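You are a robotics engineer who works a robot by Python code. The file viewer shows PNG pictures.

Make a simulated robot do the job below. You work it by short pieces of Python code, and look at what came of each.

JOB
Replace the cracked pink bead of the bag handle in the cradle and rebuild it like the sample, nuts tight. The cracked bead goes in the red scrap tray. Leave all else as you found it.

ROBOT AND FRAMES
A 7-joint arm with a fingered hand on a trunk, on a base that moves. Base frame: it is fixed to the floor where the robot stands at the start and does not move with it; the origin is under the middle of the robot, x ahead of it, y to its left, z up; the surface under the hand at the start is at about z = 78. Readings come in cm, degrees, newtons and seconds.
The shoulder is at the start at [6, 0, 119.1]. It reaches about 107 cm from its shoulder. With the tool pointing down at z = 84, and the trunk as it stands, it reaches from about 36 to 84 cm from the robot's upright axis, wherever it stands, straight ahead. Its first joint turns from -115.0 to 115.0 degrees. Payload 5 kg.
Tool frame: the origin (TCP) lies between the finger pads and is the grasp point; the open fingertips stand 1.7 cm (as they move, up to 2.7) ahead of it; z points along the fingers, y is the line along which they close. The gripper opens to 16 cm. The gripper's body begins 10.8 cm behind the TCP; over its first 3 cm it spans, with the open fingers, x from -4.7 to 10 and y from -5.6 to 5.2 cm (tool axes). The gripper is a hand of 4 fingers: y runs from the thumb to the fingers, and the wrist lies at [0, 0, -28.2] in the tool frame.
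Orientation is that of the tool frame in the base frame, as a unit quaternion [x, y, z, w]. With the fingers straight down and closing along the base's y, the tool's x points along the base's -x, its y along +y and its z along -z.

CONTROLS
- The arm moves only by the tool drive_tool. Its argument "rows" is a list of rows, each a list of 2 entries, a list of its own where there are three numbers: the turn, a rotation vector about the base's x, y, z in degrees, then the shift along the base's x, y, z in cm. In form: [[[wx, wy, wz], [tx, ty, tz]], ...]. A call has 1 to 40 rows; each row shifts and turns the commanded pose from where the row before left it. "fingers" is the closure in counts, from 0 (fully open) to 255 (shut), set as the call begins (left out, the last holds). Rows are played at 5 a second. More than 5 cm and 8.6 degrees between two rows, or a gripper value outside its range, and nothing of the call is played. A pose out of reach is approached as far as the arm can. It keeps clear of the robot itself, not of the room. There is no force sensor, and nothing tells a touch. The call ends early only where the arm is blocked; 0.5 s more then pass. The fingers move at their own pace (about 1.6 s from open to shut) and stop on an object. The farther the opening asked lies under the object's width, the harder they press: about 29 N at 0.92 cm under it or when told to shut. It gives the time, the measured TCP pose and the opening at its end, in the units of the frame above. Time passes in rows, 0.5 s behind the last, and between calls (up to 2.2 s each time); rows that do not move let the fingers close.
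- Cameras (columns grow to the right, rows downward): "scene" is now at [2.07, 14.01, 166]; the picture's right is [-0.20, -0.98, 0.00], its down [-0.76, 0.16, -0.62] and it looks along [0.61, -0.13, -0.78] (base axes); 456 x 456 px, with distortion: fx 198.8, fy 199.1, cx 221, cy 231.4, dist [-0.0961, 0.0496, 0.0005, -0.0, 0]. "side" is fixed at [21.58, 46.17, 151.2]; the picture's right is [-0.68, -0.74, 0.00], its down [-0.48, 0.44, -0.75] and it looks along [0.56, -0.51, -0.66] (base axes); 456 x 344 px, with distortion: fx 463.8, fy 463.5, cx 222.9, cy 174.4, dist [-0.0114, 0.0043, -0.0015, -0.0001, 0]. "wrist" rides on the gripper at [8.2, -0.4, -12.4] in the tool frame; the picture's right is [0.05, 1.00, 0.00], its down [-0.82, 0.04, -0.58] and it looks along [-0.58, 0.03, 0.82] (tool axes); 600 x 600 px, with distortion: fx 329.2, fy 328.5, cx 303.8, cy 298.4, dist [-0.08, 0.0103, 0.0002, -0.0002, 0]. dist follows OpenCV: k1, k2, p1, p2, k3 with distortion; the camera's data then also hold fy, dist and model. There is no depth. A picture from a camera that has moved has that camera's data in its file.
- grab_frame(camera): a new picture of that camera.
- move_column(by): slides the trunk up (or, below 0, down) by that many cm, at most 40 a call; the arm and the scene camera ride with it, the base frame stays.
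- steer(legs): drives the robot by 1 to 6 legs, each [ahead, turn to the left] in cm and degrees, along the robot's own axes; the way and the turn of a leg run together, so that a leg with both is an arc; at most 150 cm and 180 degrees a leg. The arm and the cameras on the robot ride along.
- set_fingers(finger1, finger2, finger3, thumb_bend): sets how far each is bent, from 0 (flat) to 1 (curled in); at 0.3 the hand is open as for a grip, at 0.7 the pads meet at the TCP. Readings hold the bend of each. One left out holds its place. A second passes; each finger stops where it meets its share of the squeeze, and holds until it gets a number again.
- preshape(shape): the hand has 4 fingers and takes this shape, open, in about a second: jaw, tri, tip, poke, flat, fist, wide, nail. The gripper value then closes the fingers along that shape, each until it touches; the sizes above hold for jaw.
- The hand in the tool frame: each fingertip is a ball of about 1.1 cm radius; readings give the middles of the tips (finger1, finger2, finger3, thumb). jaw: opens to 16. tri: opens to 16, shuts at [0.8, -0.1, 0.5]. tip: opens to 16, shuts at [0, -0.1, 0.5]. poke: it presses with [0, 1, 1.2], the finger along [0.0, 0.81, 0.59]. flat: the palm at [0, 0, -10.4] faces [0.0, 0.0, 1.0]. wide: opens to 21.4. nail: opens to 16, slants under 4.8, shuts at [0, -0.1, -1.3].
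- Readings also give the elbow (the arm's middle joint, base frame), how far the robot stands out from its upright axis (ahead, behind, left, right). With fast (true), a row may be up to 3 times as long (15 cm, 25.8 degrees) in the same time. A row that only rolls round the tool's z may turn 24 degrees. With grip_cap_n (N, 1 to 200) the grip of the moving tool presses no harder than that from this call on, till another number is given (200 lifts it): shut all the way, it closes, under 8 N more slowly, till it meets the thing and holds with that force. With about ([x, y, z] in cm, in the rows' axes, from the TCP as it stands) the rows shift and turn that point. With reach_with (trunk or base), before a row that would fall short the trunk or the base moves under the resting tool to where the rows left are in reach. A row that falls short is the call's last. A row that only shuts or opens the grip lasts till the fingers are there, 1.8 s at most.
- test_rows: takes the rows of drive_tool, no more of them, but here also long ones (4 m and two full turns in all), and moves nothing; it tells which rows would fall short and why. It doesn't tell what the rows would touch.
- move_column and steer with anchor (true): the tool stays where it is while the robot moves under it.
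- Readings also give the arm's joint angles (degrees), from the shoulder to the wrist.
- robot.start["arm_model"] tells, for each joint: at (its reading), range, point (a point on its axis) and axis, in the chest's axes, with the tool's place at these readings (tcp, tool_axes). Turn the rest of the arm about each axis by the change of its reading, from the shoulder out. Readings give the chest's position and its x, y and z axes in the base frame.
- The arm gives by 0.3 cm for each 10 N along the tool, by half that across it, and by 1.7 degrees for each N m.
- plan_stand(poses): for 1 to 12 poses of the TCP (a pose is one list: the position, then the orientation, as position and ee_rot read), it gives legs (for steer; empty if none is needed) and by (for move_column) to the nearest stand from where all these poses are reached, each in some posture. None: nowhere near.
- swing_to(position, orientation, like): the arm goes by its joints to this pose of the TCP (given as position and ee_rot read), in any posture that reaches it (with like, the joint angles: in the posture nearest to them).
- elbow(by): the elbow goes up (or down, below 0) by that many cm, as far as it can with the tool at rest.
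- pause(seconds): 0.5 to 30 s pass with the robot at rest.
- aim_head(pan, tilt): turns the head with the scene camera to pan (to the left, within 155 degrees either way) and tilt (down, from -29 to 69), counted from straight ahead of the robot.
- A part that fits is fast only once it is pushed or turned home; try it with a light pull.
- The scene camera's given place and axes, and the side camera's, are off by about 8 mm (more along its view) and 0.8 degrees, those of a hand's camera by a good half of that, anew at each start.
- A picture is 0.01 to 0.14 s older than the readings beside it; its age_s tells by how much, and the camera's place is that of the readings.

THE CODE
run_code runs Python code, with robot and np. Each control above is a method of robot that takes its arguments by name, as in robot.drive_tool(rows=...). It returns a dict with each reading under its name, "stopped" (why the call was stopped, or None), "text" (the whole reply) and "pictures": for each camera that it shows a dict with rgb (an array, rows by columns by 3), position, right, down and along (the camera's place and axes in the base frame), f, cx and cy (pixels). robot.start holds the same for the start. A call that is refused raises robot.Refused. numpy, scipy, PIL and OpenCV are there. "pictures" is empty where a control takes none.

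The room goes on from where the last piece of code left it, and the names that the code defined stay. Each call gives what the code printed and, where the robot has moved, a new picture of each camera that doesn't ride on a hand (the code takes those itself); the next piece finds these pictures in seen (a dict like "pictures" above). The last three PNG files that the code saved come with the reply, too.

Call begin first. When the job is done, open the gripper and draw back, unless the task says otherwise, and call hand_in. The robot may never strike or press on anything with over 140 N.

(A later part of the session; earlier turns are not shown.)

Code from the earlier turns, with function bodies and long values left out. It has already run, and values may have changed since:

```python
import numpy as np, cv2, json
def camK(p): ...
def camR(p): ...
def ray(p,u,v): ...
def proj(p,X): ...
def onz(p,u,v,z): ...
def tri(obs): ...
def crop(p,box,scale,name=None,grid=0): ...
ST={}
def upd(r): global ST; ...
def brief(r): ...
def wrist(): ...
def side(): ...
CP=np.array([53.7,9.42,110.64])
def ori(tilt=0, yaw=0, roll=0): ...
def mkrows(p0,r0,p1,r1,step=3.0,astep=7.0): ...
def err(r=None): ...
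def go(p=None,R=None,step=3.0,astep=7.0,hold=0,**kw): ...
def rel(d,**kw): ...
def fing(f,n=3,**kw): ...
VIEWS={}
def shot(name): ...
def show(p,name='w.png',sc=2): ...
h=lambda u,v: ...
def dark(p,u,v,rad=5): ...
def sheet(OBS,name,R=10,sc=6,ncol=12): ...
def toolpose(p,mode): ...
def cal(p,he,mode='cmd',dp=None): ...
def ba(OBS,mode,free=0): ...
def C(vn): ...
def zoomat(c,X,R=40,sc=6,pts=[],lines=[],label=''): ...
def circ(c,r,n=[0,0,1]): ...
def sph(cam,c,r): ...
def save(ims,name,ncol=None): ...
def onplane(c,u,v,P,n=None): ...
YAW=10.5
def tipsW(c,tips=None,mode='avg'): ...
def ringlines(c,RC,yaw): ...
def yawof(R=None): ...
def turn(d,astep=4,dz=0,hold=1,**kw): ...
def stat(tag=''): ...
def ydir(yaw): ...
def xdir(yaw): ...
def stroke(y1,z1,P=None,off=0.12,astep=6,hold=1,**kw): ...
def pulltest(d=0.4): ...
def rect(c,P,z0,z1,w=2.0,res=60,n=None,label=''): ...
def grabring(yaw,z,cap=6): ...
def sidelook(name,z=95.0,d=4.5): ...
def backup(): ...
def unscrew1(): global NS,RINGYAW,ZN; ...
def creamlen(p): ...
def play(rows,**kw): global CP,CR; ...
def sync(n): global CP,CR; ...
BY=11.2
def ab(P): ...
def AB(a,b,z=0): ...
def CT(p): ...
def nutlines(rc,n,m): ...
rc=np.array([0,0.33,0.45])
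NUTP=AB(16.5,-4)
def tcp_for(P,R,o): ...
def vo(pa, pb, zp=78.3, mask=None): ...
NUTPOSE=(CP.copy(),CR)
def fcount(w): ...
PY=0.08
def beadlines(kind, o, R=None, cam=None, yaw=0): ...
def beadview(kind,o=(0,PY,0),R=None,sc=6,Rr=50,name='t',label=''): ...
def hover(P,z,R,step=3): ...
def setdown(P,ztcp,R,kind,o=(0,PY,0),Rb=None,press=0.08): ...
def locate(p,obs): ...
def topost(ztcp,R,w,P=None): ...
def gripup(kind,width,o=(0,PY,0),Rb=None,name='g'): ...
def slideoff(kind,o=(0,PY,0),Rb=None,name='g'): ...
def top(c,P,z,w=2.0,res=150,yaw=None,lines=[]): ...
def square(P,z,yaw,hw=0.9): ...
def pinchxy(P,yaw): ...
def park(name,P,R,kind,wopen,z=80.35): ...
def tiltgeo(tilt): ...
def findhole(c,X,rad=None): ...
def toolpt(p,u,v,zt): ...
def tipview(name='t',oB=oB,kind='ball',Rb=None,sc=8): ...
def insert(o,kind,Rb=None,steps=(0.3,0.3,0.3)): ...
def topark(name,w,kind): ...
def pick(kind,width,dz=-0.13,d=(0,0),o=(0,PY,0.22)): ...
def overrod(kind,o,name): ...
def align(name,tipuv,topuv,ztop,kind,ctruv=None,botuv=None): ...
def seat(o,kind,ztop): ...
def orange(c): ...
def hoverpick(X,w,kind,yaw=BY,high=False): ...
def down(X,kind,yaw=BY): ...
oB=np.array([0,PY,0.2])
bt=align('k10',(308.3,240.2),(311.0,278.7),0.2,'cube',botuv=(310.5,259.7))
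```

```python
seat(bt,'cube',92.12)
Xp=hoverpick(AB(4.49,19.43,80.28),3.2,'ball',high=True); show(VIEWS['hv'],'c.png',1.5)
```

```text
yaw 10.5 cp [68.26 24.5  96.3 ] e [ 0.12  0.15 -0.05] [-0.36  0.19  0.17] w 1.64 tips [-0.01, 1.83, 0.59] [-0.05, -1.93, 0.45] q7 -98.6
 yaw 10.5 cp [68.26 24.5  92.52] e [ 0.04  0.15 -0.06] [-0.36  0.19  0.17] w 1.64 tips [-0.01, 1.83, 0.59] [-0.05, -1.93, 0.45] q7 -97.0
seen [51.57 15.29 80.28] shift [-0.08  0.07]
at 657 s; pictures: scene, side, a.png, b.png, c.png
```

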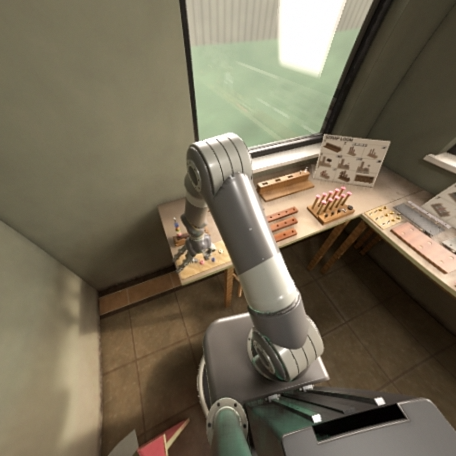

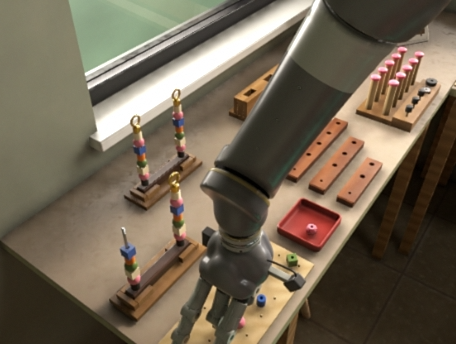

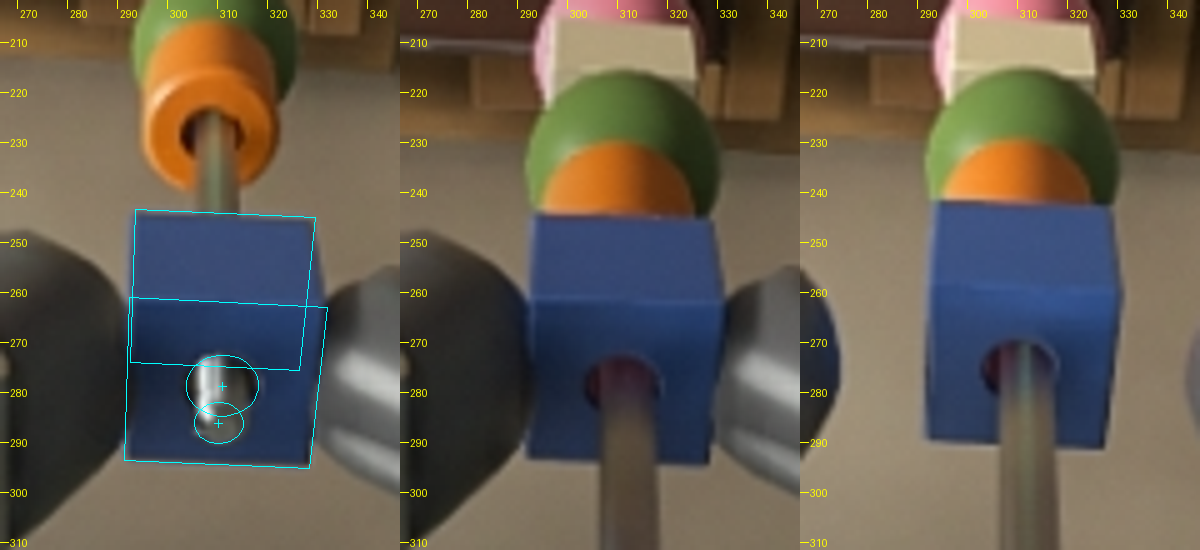

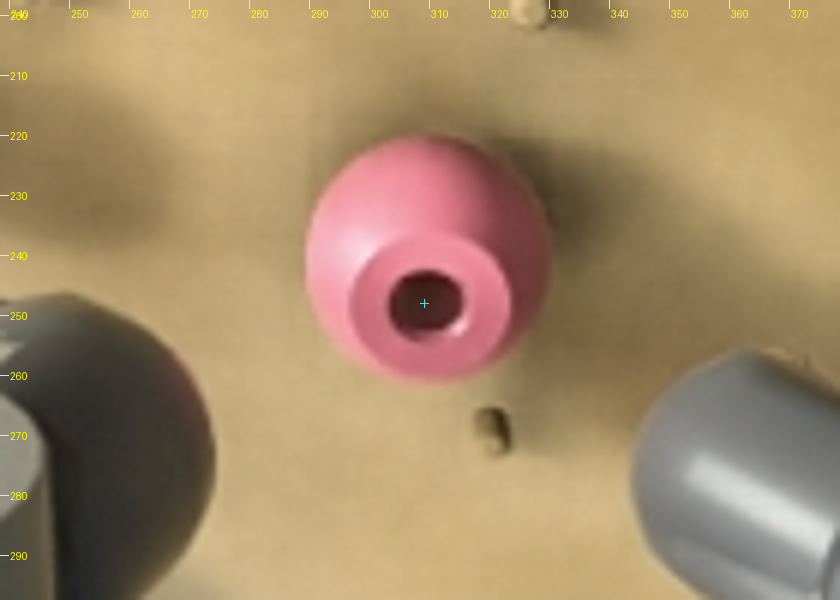

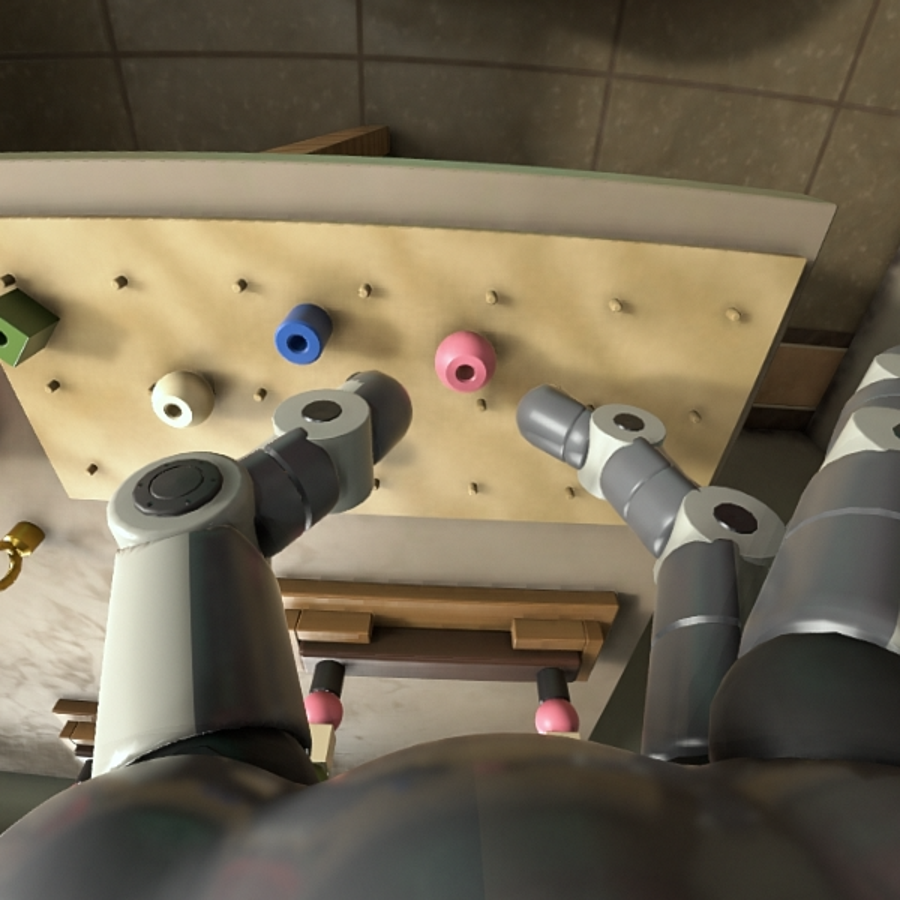

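```python
down(Xp+0.03*ydir(BY),'ball'); p=VIEWS['t']; u,v=dark(p,309.2,276.5,11); print(u,v,toolpt(p,u,v,CP[2]+err()[0][2]-80.28))
```

```text
yaw 11.2 cp [51.58 15.23 80.58] e [0.06 0.1  0.02] [-0.2  -0.25  0.17] w 3.39 tips [0.06, 2.67, 0.63] [0.05, -2.87, 0.44] q7 -89.0
304.73792437206737 277.11613303891806 [-0.06 -0.13  0.32]
at 659 s; pictures: scene, side, b.png
```

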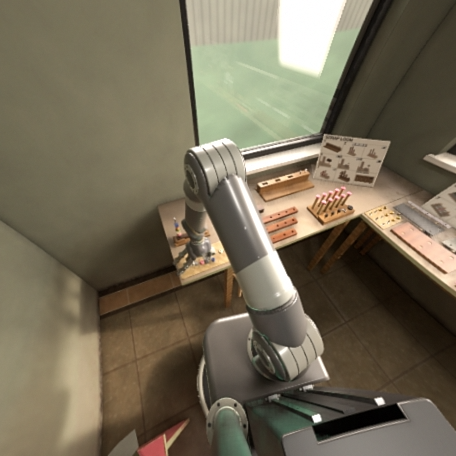

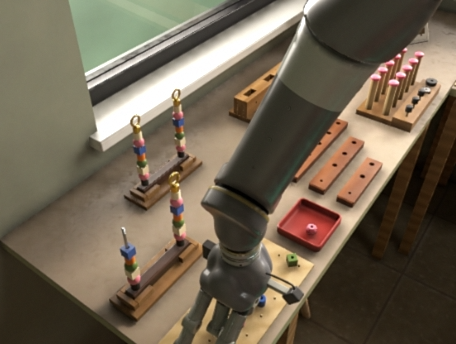

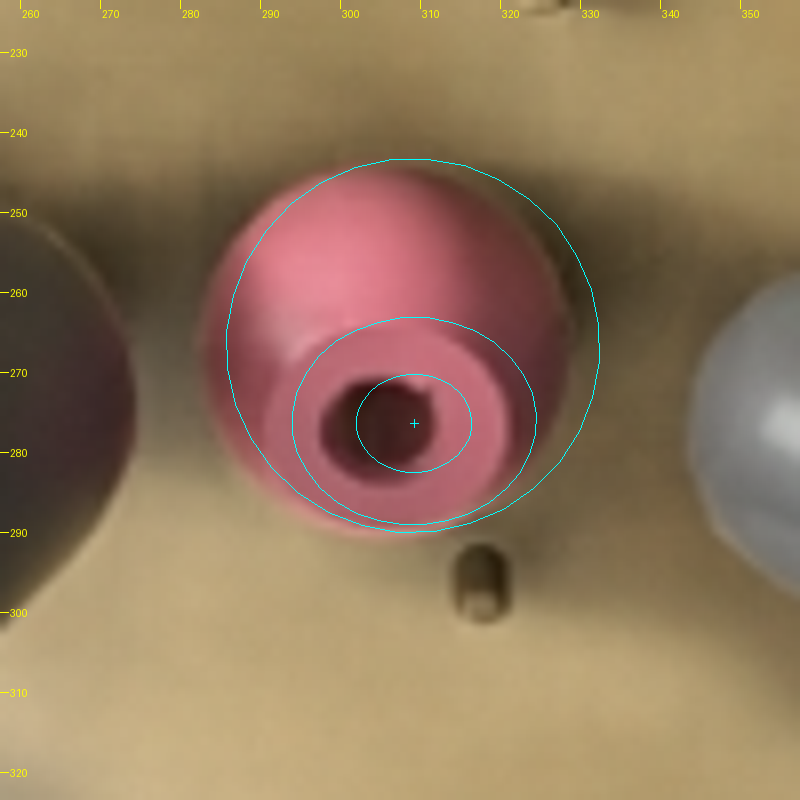

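```python
pick('ball',2.3,dz=-0.13,d=(0.04,-0.14)); print(ST['gripper_width'])
assert 1.6<ST['gripper_width']<2.4
oB=np.array([0,PY,0.2]); overrod('ball',oB,'k11')
```

```text
yaw 11.2 cp [51.65 15.1  80.45] e [0.03 0.03 0.07] [-0.2  -0.25  0.17] w 1.97 tips [0.04, 2.05, 0.57] [0.0, -2.07, 0.34] q7 -89.1
1.97
 yaw 10.5 cp [ 68.26  24.6  101.08] e [ 0.06 -0.    0.  ] [-0.23  0.09  0.17] w 1.96 tips [0.04, 2.05, 0.57] [0.0, -2.07, 0.34] q7 -100.4
at 668 s; pictures: scene, side, b.png, a.png
```

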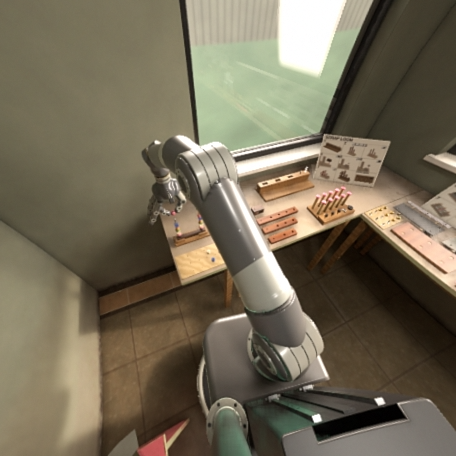

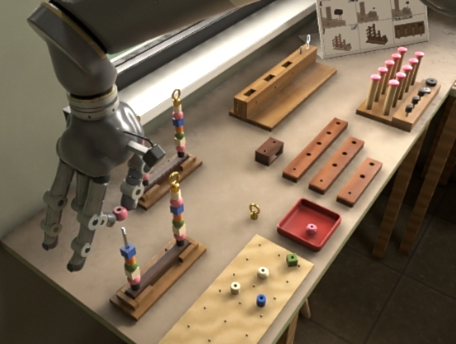

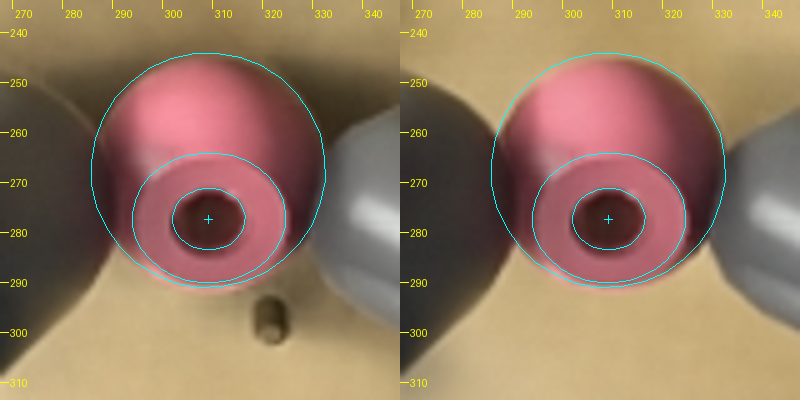

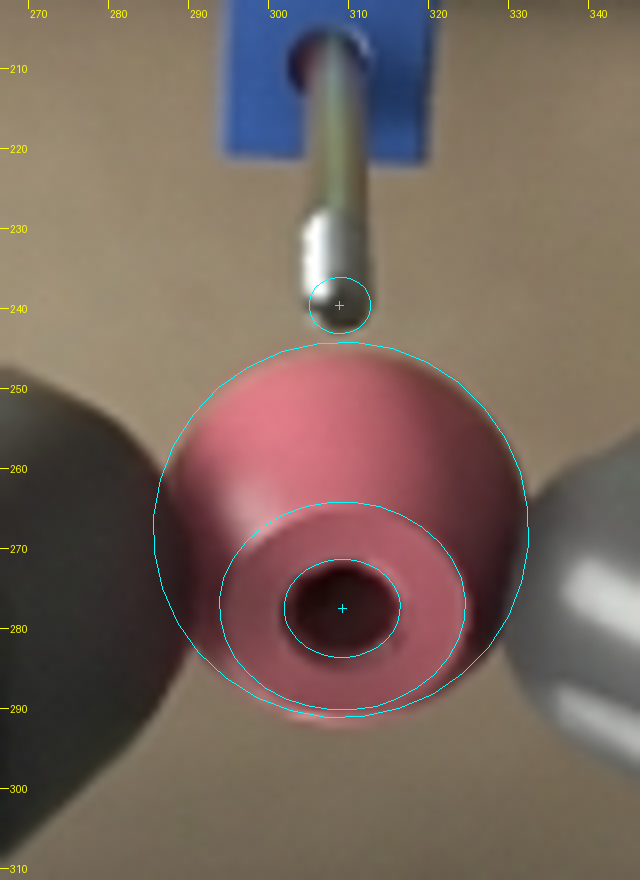

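```python
bt=align('k11',(308.6,240.0),(309.3,278.4),0.2,'ball',ctruv=(309.2,268.5))
```

```text
tip [0.01 0.07 4.2 ] top [-0.04  0.08  0.2 ] bottom [-0.03  0.09  2.  ] d [ 0.04 -0.02  0.  ] gap 2.1990000000000407
 yaw 10.5 cp [68.22 24.58 99.18] e [ 0.    0.15 -0.17] [-0.23  0.09  0.17] w 1.96 tips [0.04, 2.05, 0.57] [0.0, -2.07, 0.34] q7 -99.4
at 670 s; pictures: scene, side, a.png
```

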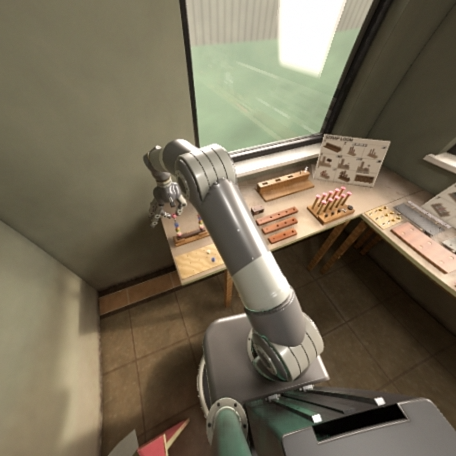

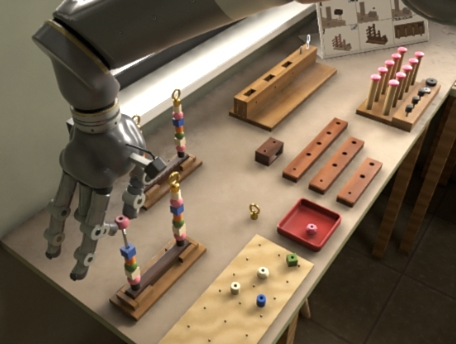

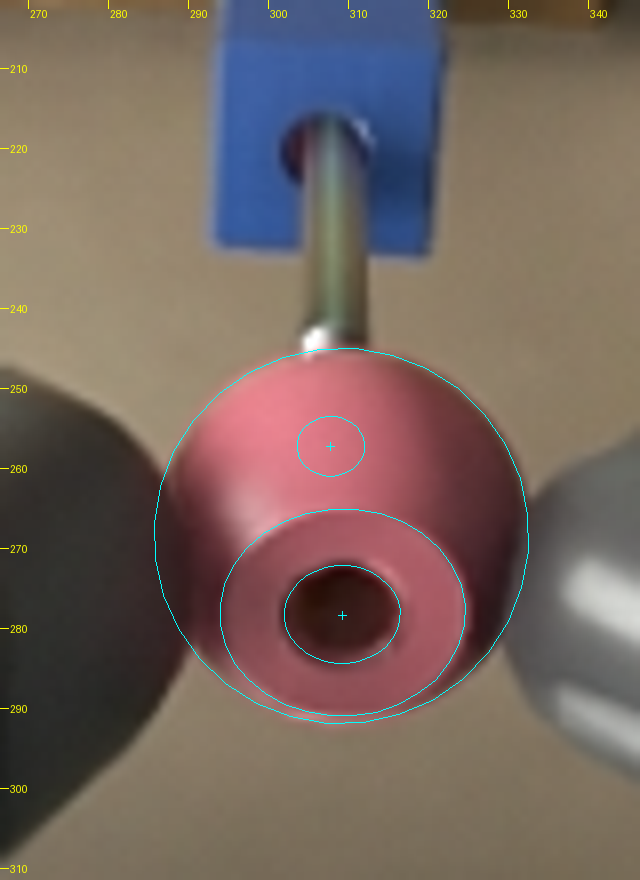

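```python
ims=insert(bt,'ball',None,(0.3,0.3,0.3,0.35)); save(ims,'c.png')
p=VIEWS['t']; u,v=dark(p,309.2,278,11); print(u,v)
assert len(ims)==4 and err()[0][2]<0.25 and abs(v-278.4)<1.5 and abs(u-309)<2.5
seat(bt,'ball',93.92)
Xc=hoverpick(AB(8.89,14.1,80.28),2.8,'cyl',high=True)
```

```text
yaw 10.5 cp [68.22 24.58 98.88] e [0.02 0.05 0.01] [-0.23  0.09  0.17] w 1.96 tips [0.04, 2.05, 0.57] [0.0, -2.07, 0.34] q7 -99.3
 yaw 10.5 cp [68.22 24.58 98.58] e [-0.03 -0.05  0.02] [-0.23  0.09  0.17] w 1.96 tips [0.04, 2.05, 0.57] [0.0, -2.07, 0.34] q7 -99.1
 yaw 10.5 cp [68.22 24.58 98.28] e [-0.01  0.06 -0.11] [-0.23  0.09  0.17] w 1.96 tips [0.04, 2.05, 0.57] [0.0, -2.07, 0.34] q7 -98.9
 yaw 10.5 cp [68.22 24.58 97.93] e [ 0.05  0.15 -0.03] [-0.23  0.09  0.17] w 1.96 tips [0.04, 2.05, 0.57] [0.0, -2.07, 0.34] q7 -98.8
308.56548190842136 278.06308037143776
 yaw 10.5 cp [68.22 24.62 96.3 ] e [ 0.07  0.08 -0.08] [-0.23  0.09  0.17] w 1.96 tips [0.04, 2.05, 0.57] [0.0, -2.07, 0.34] q7 -98.1
 yaw 10.5 cp [68.22 24.62 94.32] e [ 0.1   0.15 -0.02] [-0.23  0.09  0.17] w 1.96 tips [-0.01, 1.9, 0.58] [0.0, -2.07, 0.34] q7 -97.2
seen [56.97 10.91 80.28] shift [-0.02  0.07]
at 683 s; pictures: scene, side, c.png, a.png, b.png
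```

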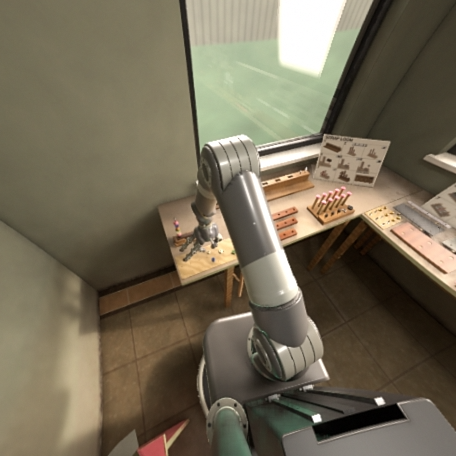

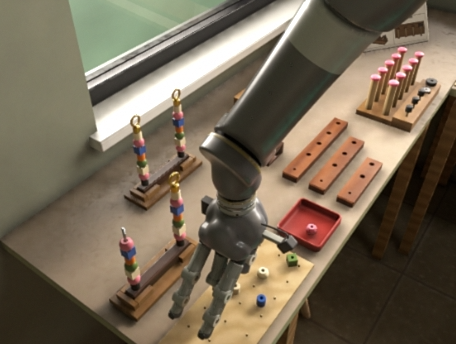

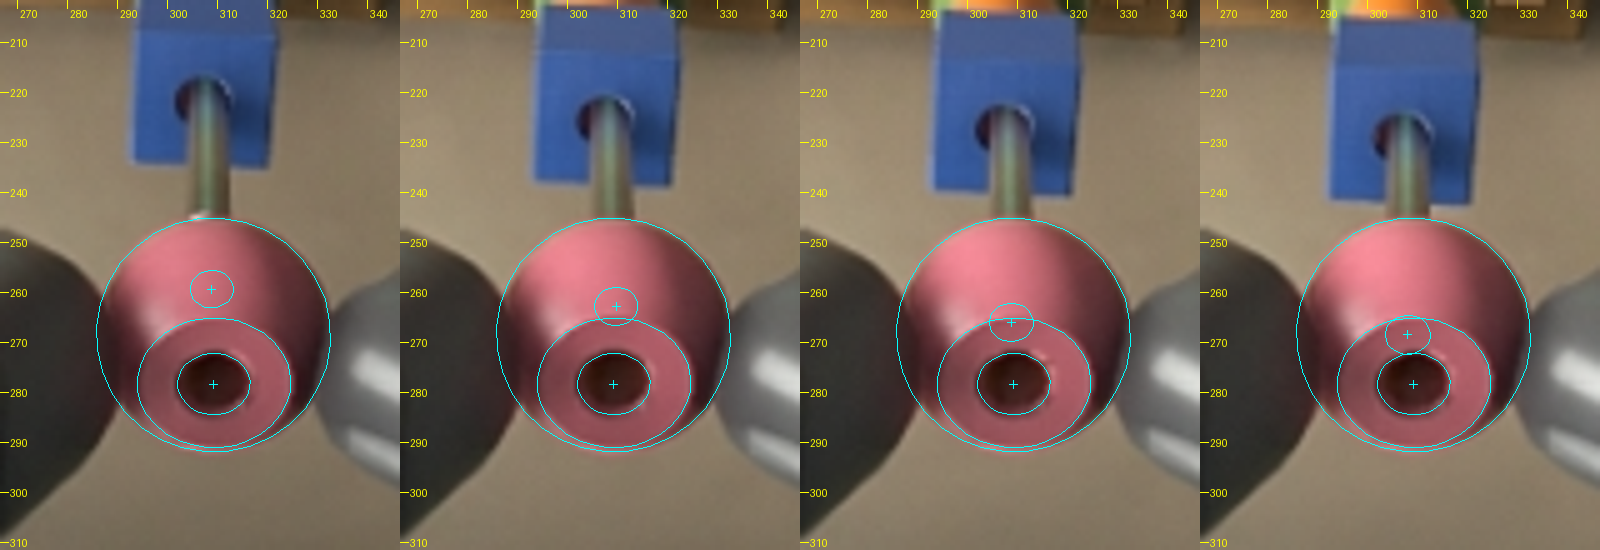

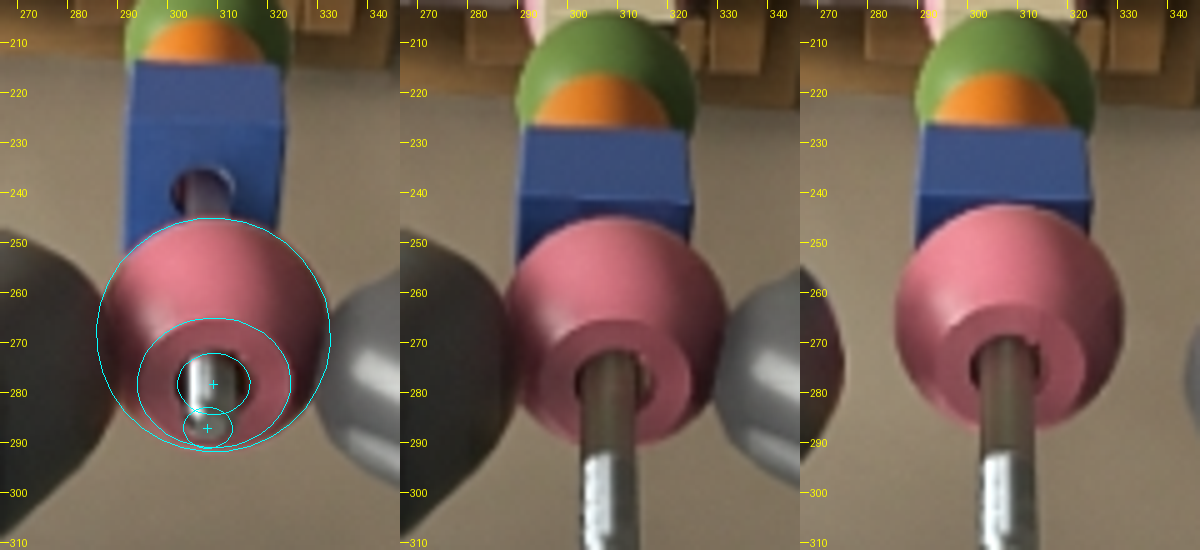

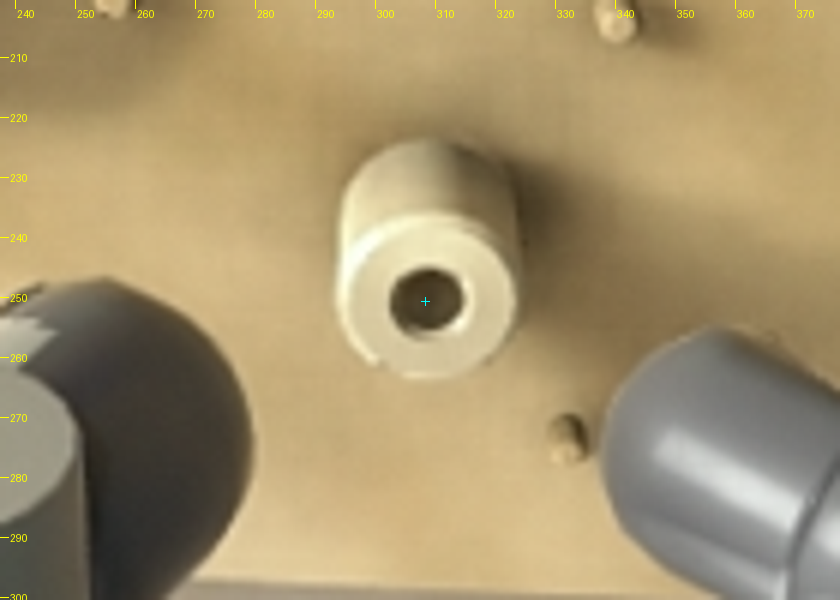

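```python
down(Xc,'cyl'); p=VIEWS['t']; u,v=dark(p,309.2,276.5,11); print(u,v,toolpt(p,u,v,CP[2]+err()[0][2]-80.28))
```

```text
yaw 11.2 cp [56.99 10.83 80.58] e [0.11 0.13 0.14] [-0.1  -0.13  0.05] w 2.86 tips [-0.05, 2.42, 0.67] [0.02, -2.7, 0.38] q7 -98.8
308.2663251128865 275.3973384855853 [-0.03  0.04  0.44]
at 685 s; pictures: scene, side, b.png
```

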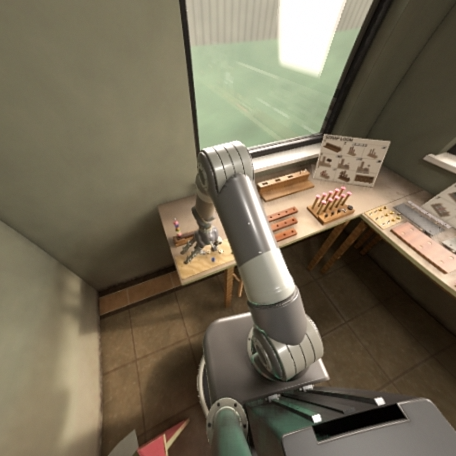

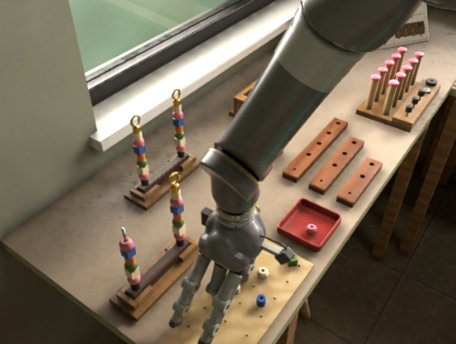

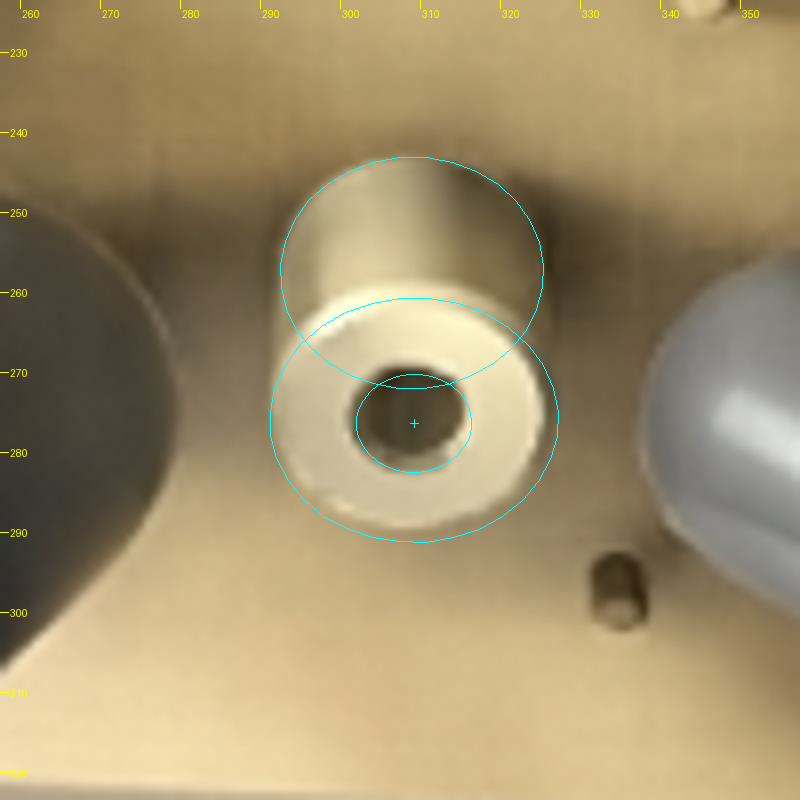

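```python
pick('cyl',1.7,dz=-0.17,d=(0.0,-0.02)); print(ST['gripper_width'])
assert 1.1<ST['gripper_width']<1.9
oB=np.array([0,PY,0.2]); overrod('cyl',oB,'k12')
```

```text
yaw 11.2 cp [56.99 10.81 80.41] e [0.17 0.13 0.1 ] [-0.21 -0.14  0.05] w 1.51 tips [-0.05, 1.74, 0.64] [0.09, -1.95, 0.44] q7 -98.7
1.51
 yaw 10.5 cp [ 68.26  24.6  101.08] e [0.04 0.1  0.08] [-0.09 -0.24  0.17] w 1.51 tips [-0.05, 1.81, 0.65] [-0.05, -1.83, 0.38] q7 -100.1
at 694 s; pictures: scene, side, b.png, a.png
```

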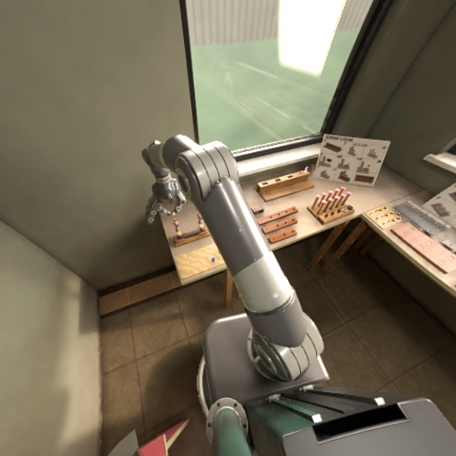

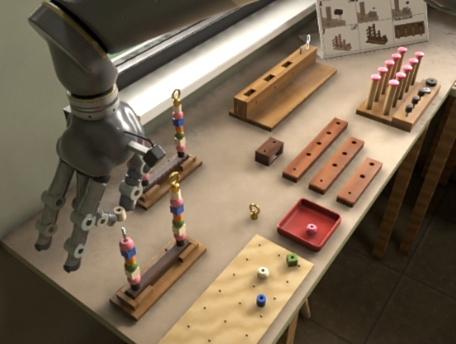

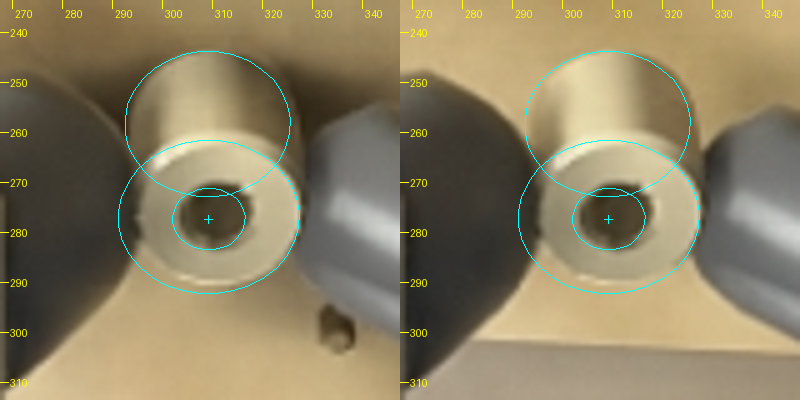

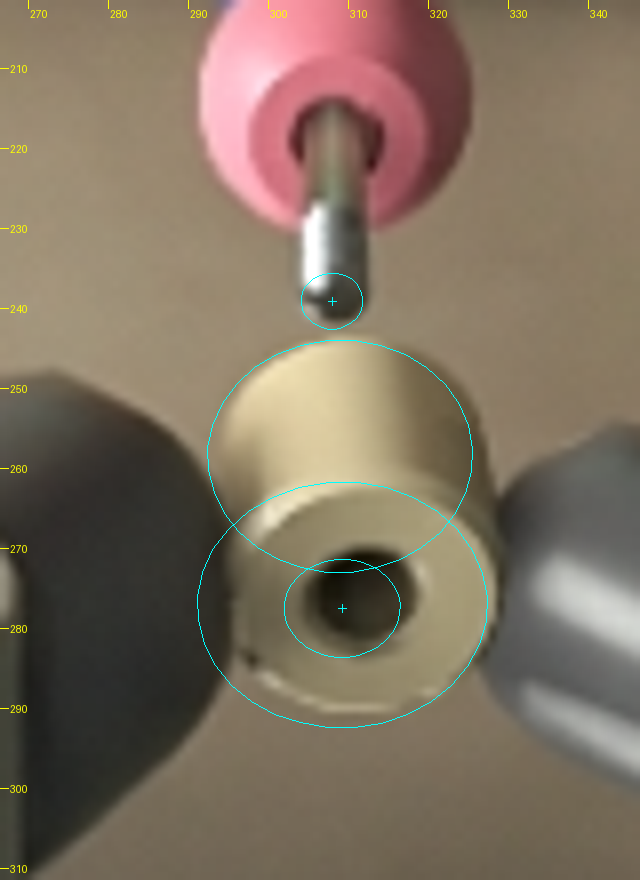

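```python
bt=align('k12',(308.3,238.6),(311.8,276.3),0.23,'cyl',botuv=(310.7,257.3))
```

```text
tip [0.08 0.05 4.24] top [0.06 0.2  0.23] bottom [0.08 0.16 2.03] d [-0.01 -0.11  0.  ] gap 2.20900000000006
 yaw 10.5 cp [68.29 24.49 99.17] e [0.05 0.13 0.04] [-0.1  -0.13  0.06] w 1.51 tips [-0.05, 1.81, 0.65] [-0.05, -1.83, 0.38] q7 -99.3
at 695 s; pictures: scene, side, a.png
```

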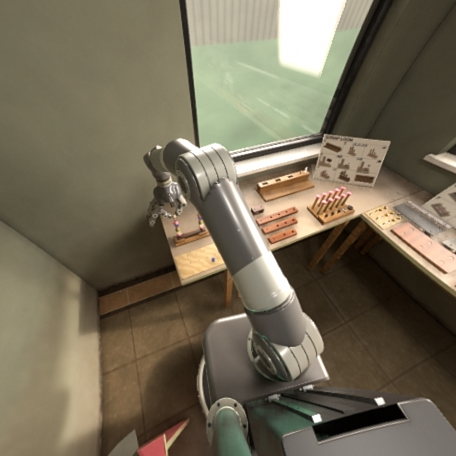

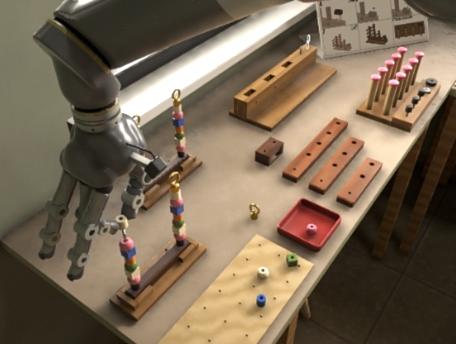

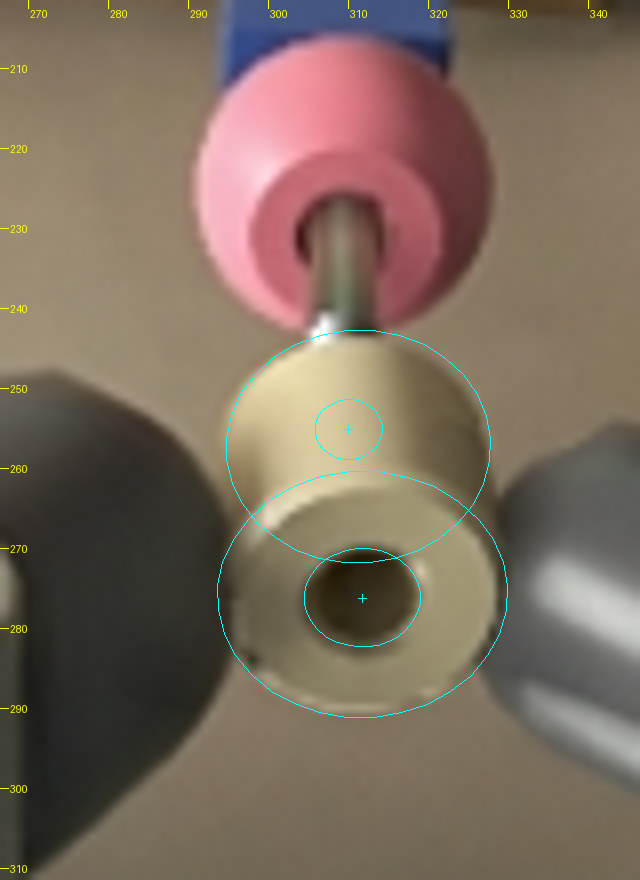

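```python
rel(-0.02*ydir(YAW)+[0,0,-0.1])
ims=insert(bt,'cyl',None,(0.25,0.3,0.3,0.35)); save(ims,'c.png')
p=VIEWS['t']; u,v=dark(p,311.5,276,11); print(u,v)
assert len(ims)==4 and err()[0][2]<0.25 and abs(v-276)<1.5 and abs(u-311.5)<2.5
seat(bt,'cyl',95.72)
shot('k13')
Pn,Rn=NUTPOSE
go([CP[0],CP[1],105]); go([Pn[0],Pn[1],105],Rn,fingers=fcount(3.3)); go([Pn[0],Pn[1],86],step=3,hold=2); stat()
shot('nv'); c=C('nv'); 
RCn=np.array([NUTP[0],NUTP[1],77.96+2.55])
save([zoomat(c,RCn,(50,50),7,pts=[RCn],lines=ringlines(c,RCn,BY+90)),zoomat(CT(VIEWS['k13']),[0,0,5],(50,50),7)],'b.png')
```

```text
yaw 10.5 cp [68.29 24.47 98.82] e [ 0.07 -0.02 -0.06] [-0.1  -0.13  0.06] w 1.51 tips [-0.05, 1.81, 0.65] [-0.05, -1.83, 0.38] q7 -99.1
 yaw 10.5 cp [68.29 24.47 98.52] e [-0.03 -0.03 -0.03] [-0.1  -0.13  0.06] w 1.51 tips [-0.05, 1.81, 0.65] [-0.05, -1.83, 0.38] q7 -99.0
 yaw 10.5 cp [68.29 24.47 98.22] e [0.   0.03 0.06] [-0.09 -0.24  0.17] w 1.51 tips [-0.05, 1.81, 0.65] [-0.05, -1.83, 0.38] q7 -98.7
 yaw 10.5 cp [68.29 24.47 97.87] e [ 0.05  0.12 -0.05] [-0.09 -0.24  0.17] w 1.51 tips [-0.05, 1.81, 0.65] [-0.05, -1.83, 0.38] q7 -98.6
311.11865667939884 276.124410933082
 yaw 10.5 cp [68.29 24.51 96.3 ] e [-0.06  0.03 -0.07] [-0.09 -0.24  0.17] w 1.52 tips [-0.05, 1.81, 0.65] [-0.05, -1.83, 0.38] q7 -97.9
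 yaw 10.5 cp [68.29 24.51 96.15] e [-0.05  0.07  0.04] [-0.1  -0.13  0.17] w 1.52 tips [-0.05, 1.81, 0.65] [-0.05, -1.83, 0.38] q7 -97.9
 yaw 11.2 cp [68.05 -5.82 86.  ] e [0.02 0.11 0.08] [-0.15 -0.16  0.07] w 3.26 tips [0.0, 2.68, 0.7] [0.03, -2.9, 0.35] q7 -130.4
at 708 s; pictures: scene, side, c.png, a.png, b.png
```

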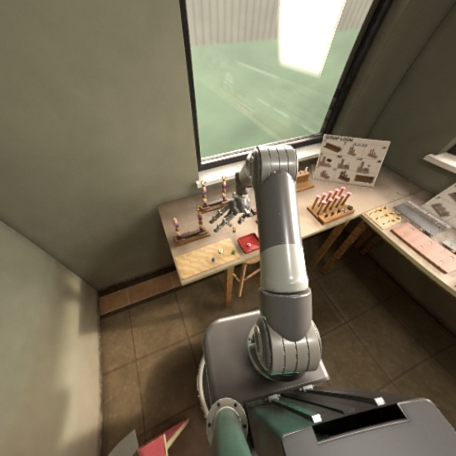

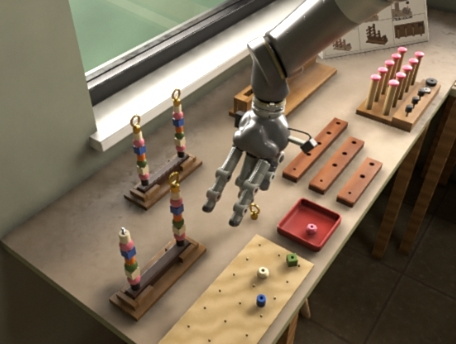

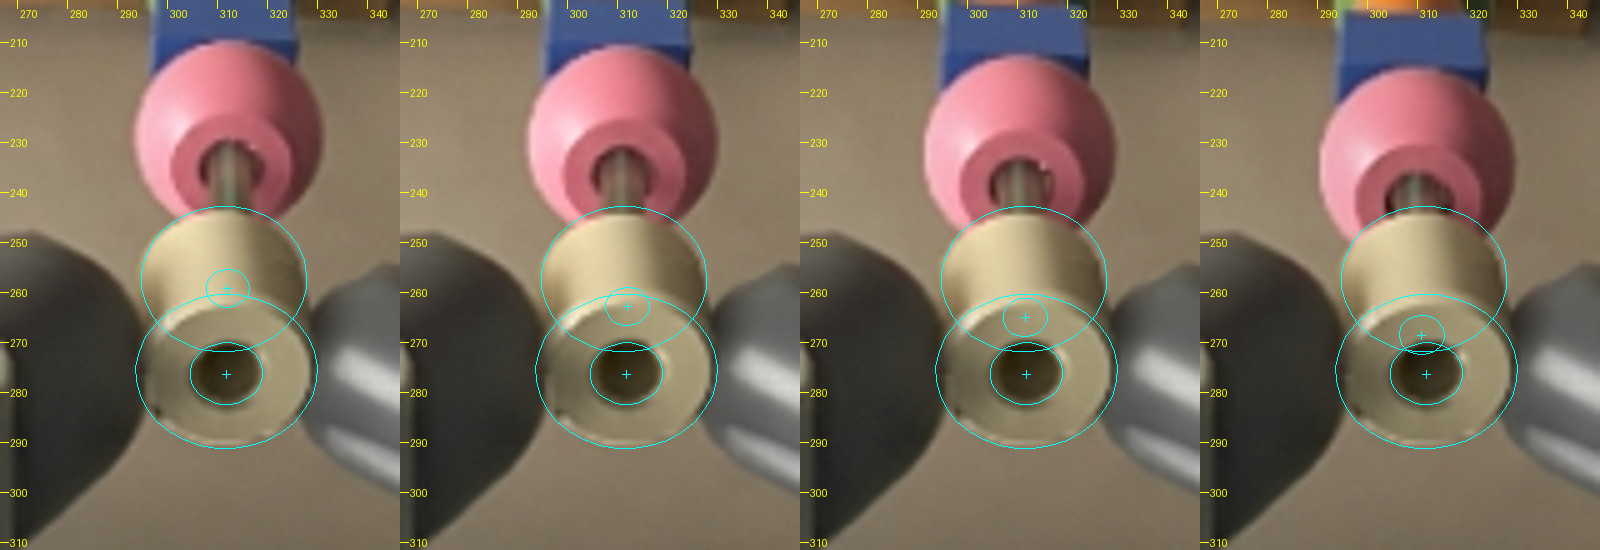

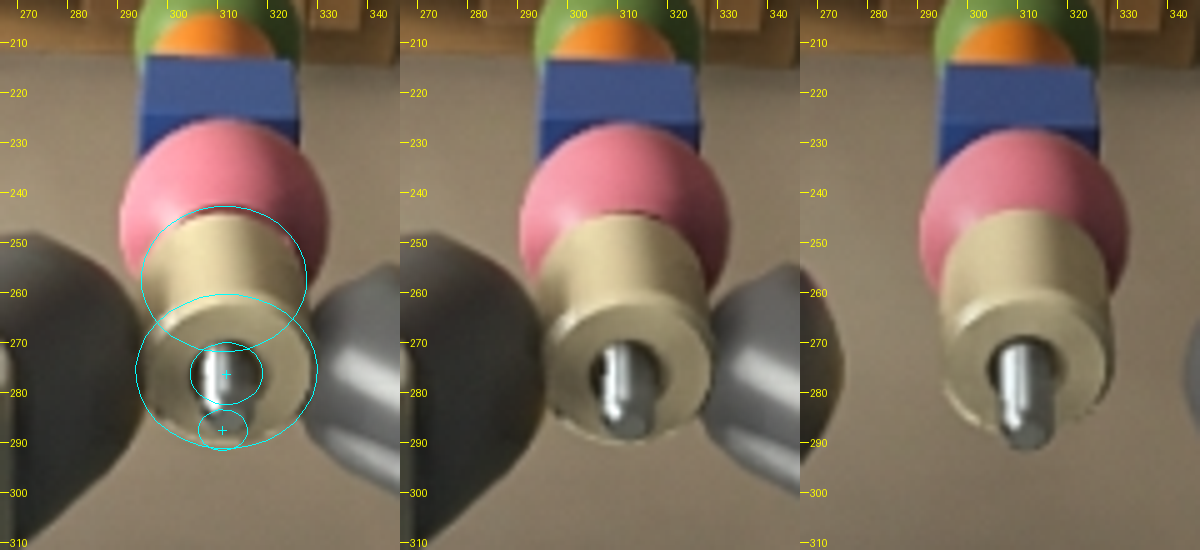

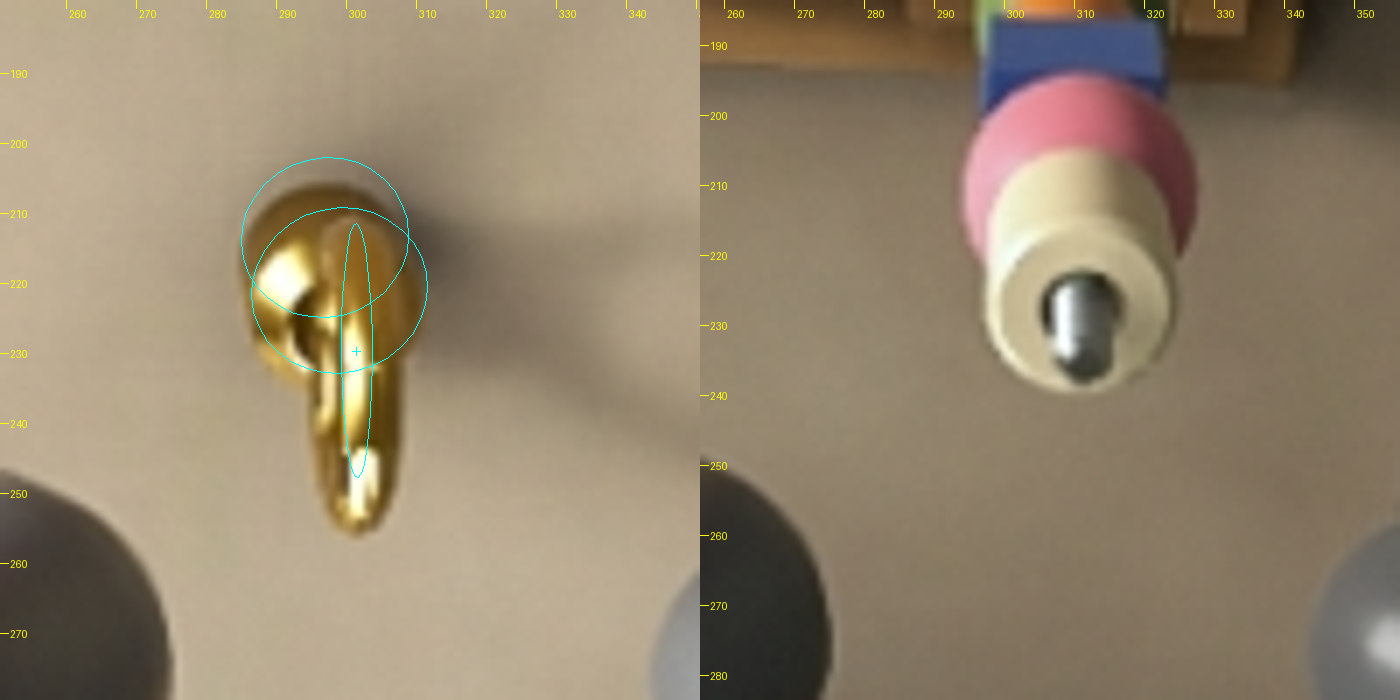

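```python
RCn=onz(c,301.2,233.2,77.96+2.55); print(RCn)
rcT=np.array([0,0.17,0.47]); Tn=tcp_for(RCn,Rn,rcT)
go(Tn+[0,0,2],step=1); go(Tn,step=0.6,hold=2); fing(228,n=3,grip_cap_n=4); stat()
shot('t'); ct=CT(VIEWS['t']); n=np.array([0,-0.127,0.992])
save([zoomat(ct,rc,(50,50),8,pts=[rcT],lines=nutlines(rcT,n,[0,1,0]))],'a.png')
```

```text
[68.19 -5.39 80.51]
 yaw 11.2 cp [68.24 -5.62 80.96] e [ 0.03 -0.05  0.  ] [-0.15 -0.16  0.07] w 1.49 tips [0.05, 1.79, 0.64] [0.02, -2.1, 0.37] q7 -129.2
at 712 s; pictures: scene, side, a.png
```

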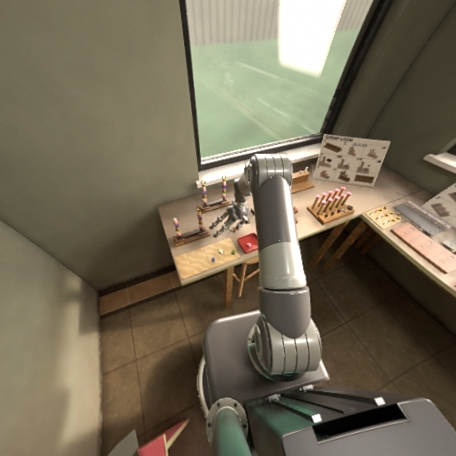

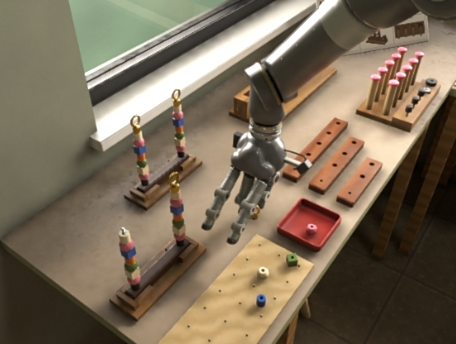

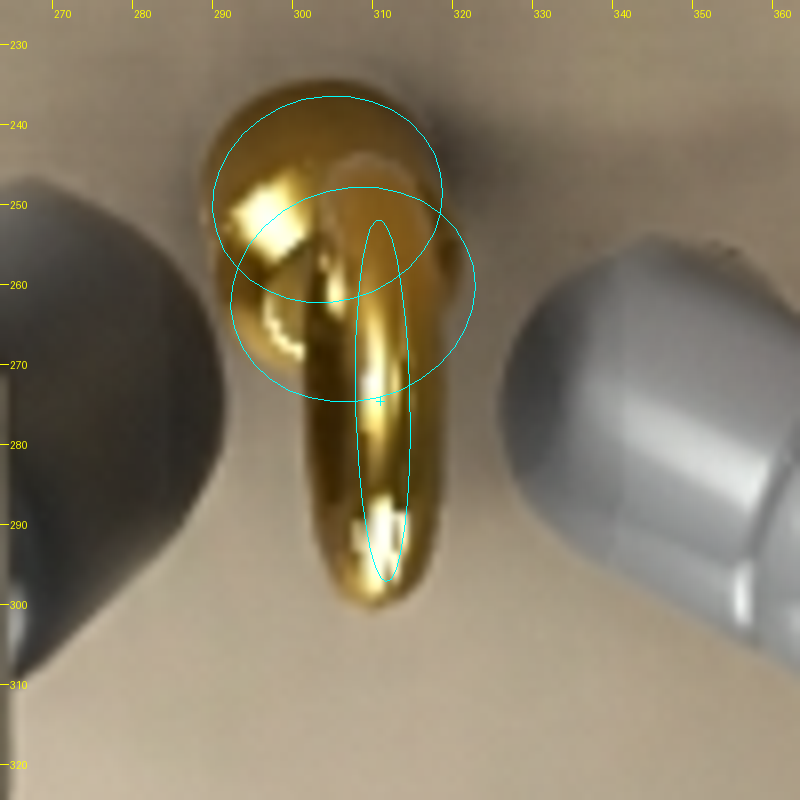

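```python
rel(-0.13*xdir(BY)+[0,0,-0.03],hold=1)
def nutview(rc,n,sc=6,name='t'):
    ct=CT(shot(name)); return zoomat(ct,[0,0.1,1.2],(45,55),sc,pts=[rc],lines=nutlines(np.array(rc),n,[0,1,0]))
a=nutview(rcT,n)
fing(255,n=7,grip_cap_n=4); stat(); b=nutview(rcT,n)
fing(255,n=3,grip_cap_n=8); rel([0,0,2.5],step=0.5,hold=1); stat(); c_=nutview(rcT,n,name='nh')
save([a,b,c_],'a.png')
```

```text
yaw 11.2 cp [68.11 -5.65 80.93] e [-0.04  0.12  0.03] [-0.15 -0.16  0.07] w 0.0 tips [-0.04, 0.86, 0.6] [0.02, -1.07, 0.4] q7 -129.2
 yaw 11.2 cp [68.11 -5.65 83.43] e [-0.05  0.03 -0.03] [-0.16 -0.05  0.19] w 0.0 tips [-0.04, 0.86, 0.6] [-0.1, -1.04, 0.27] q7 -130.3
at 717 s; pictures: scene, side, a.png
```

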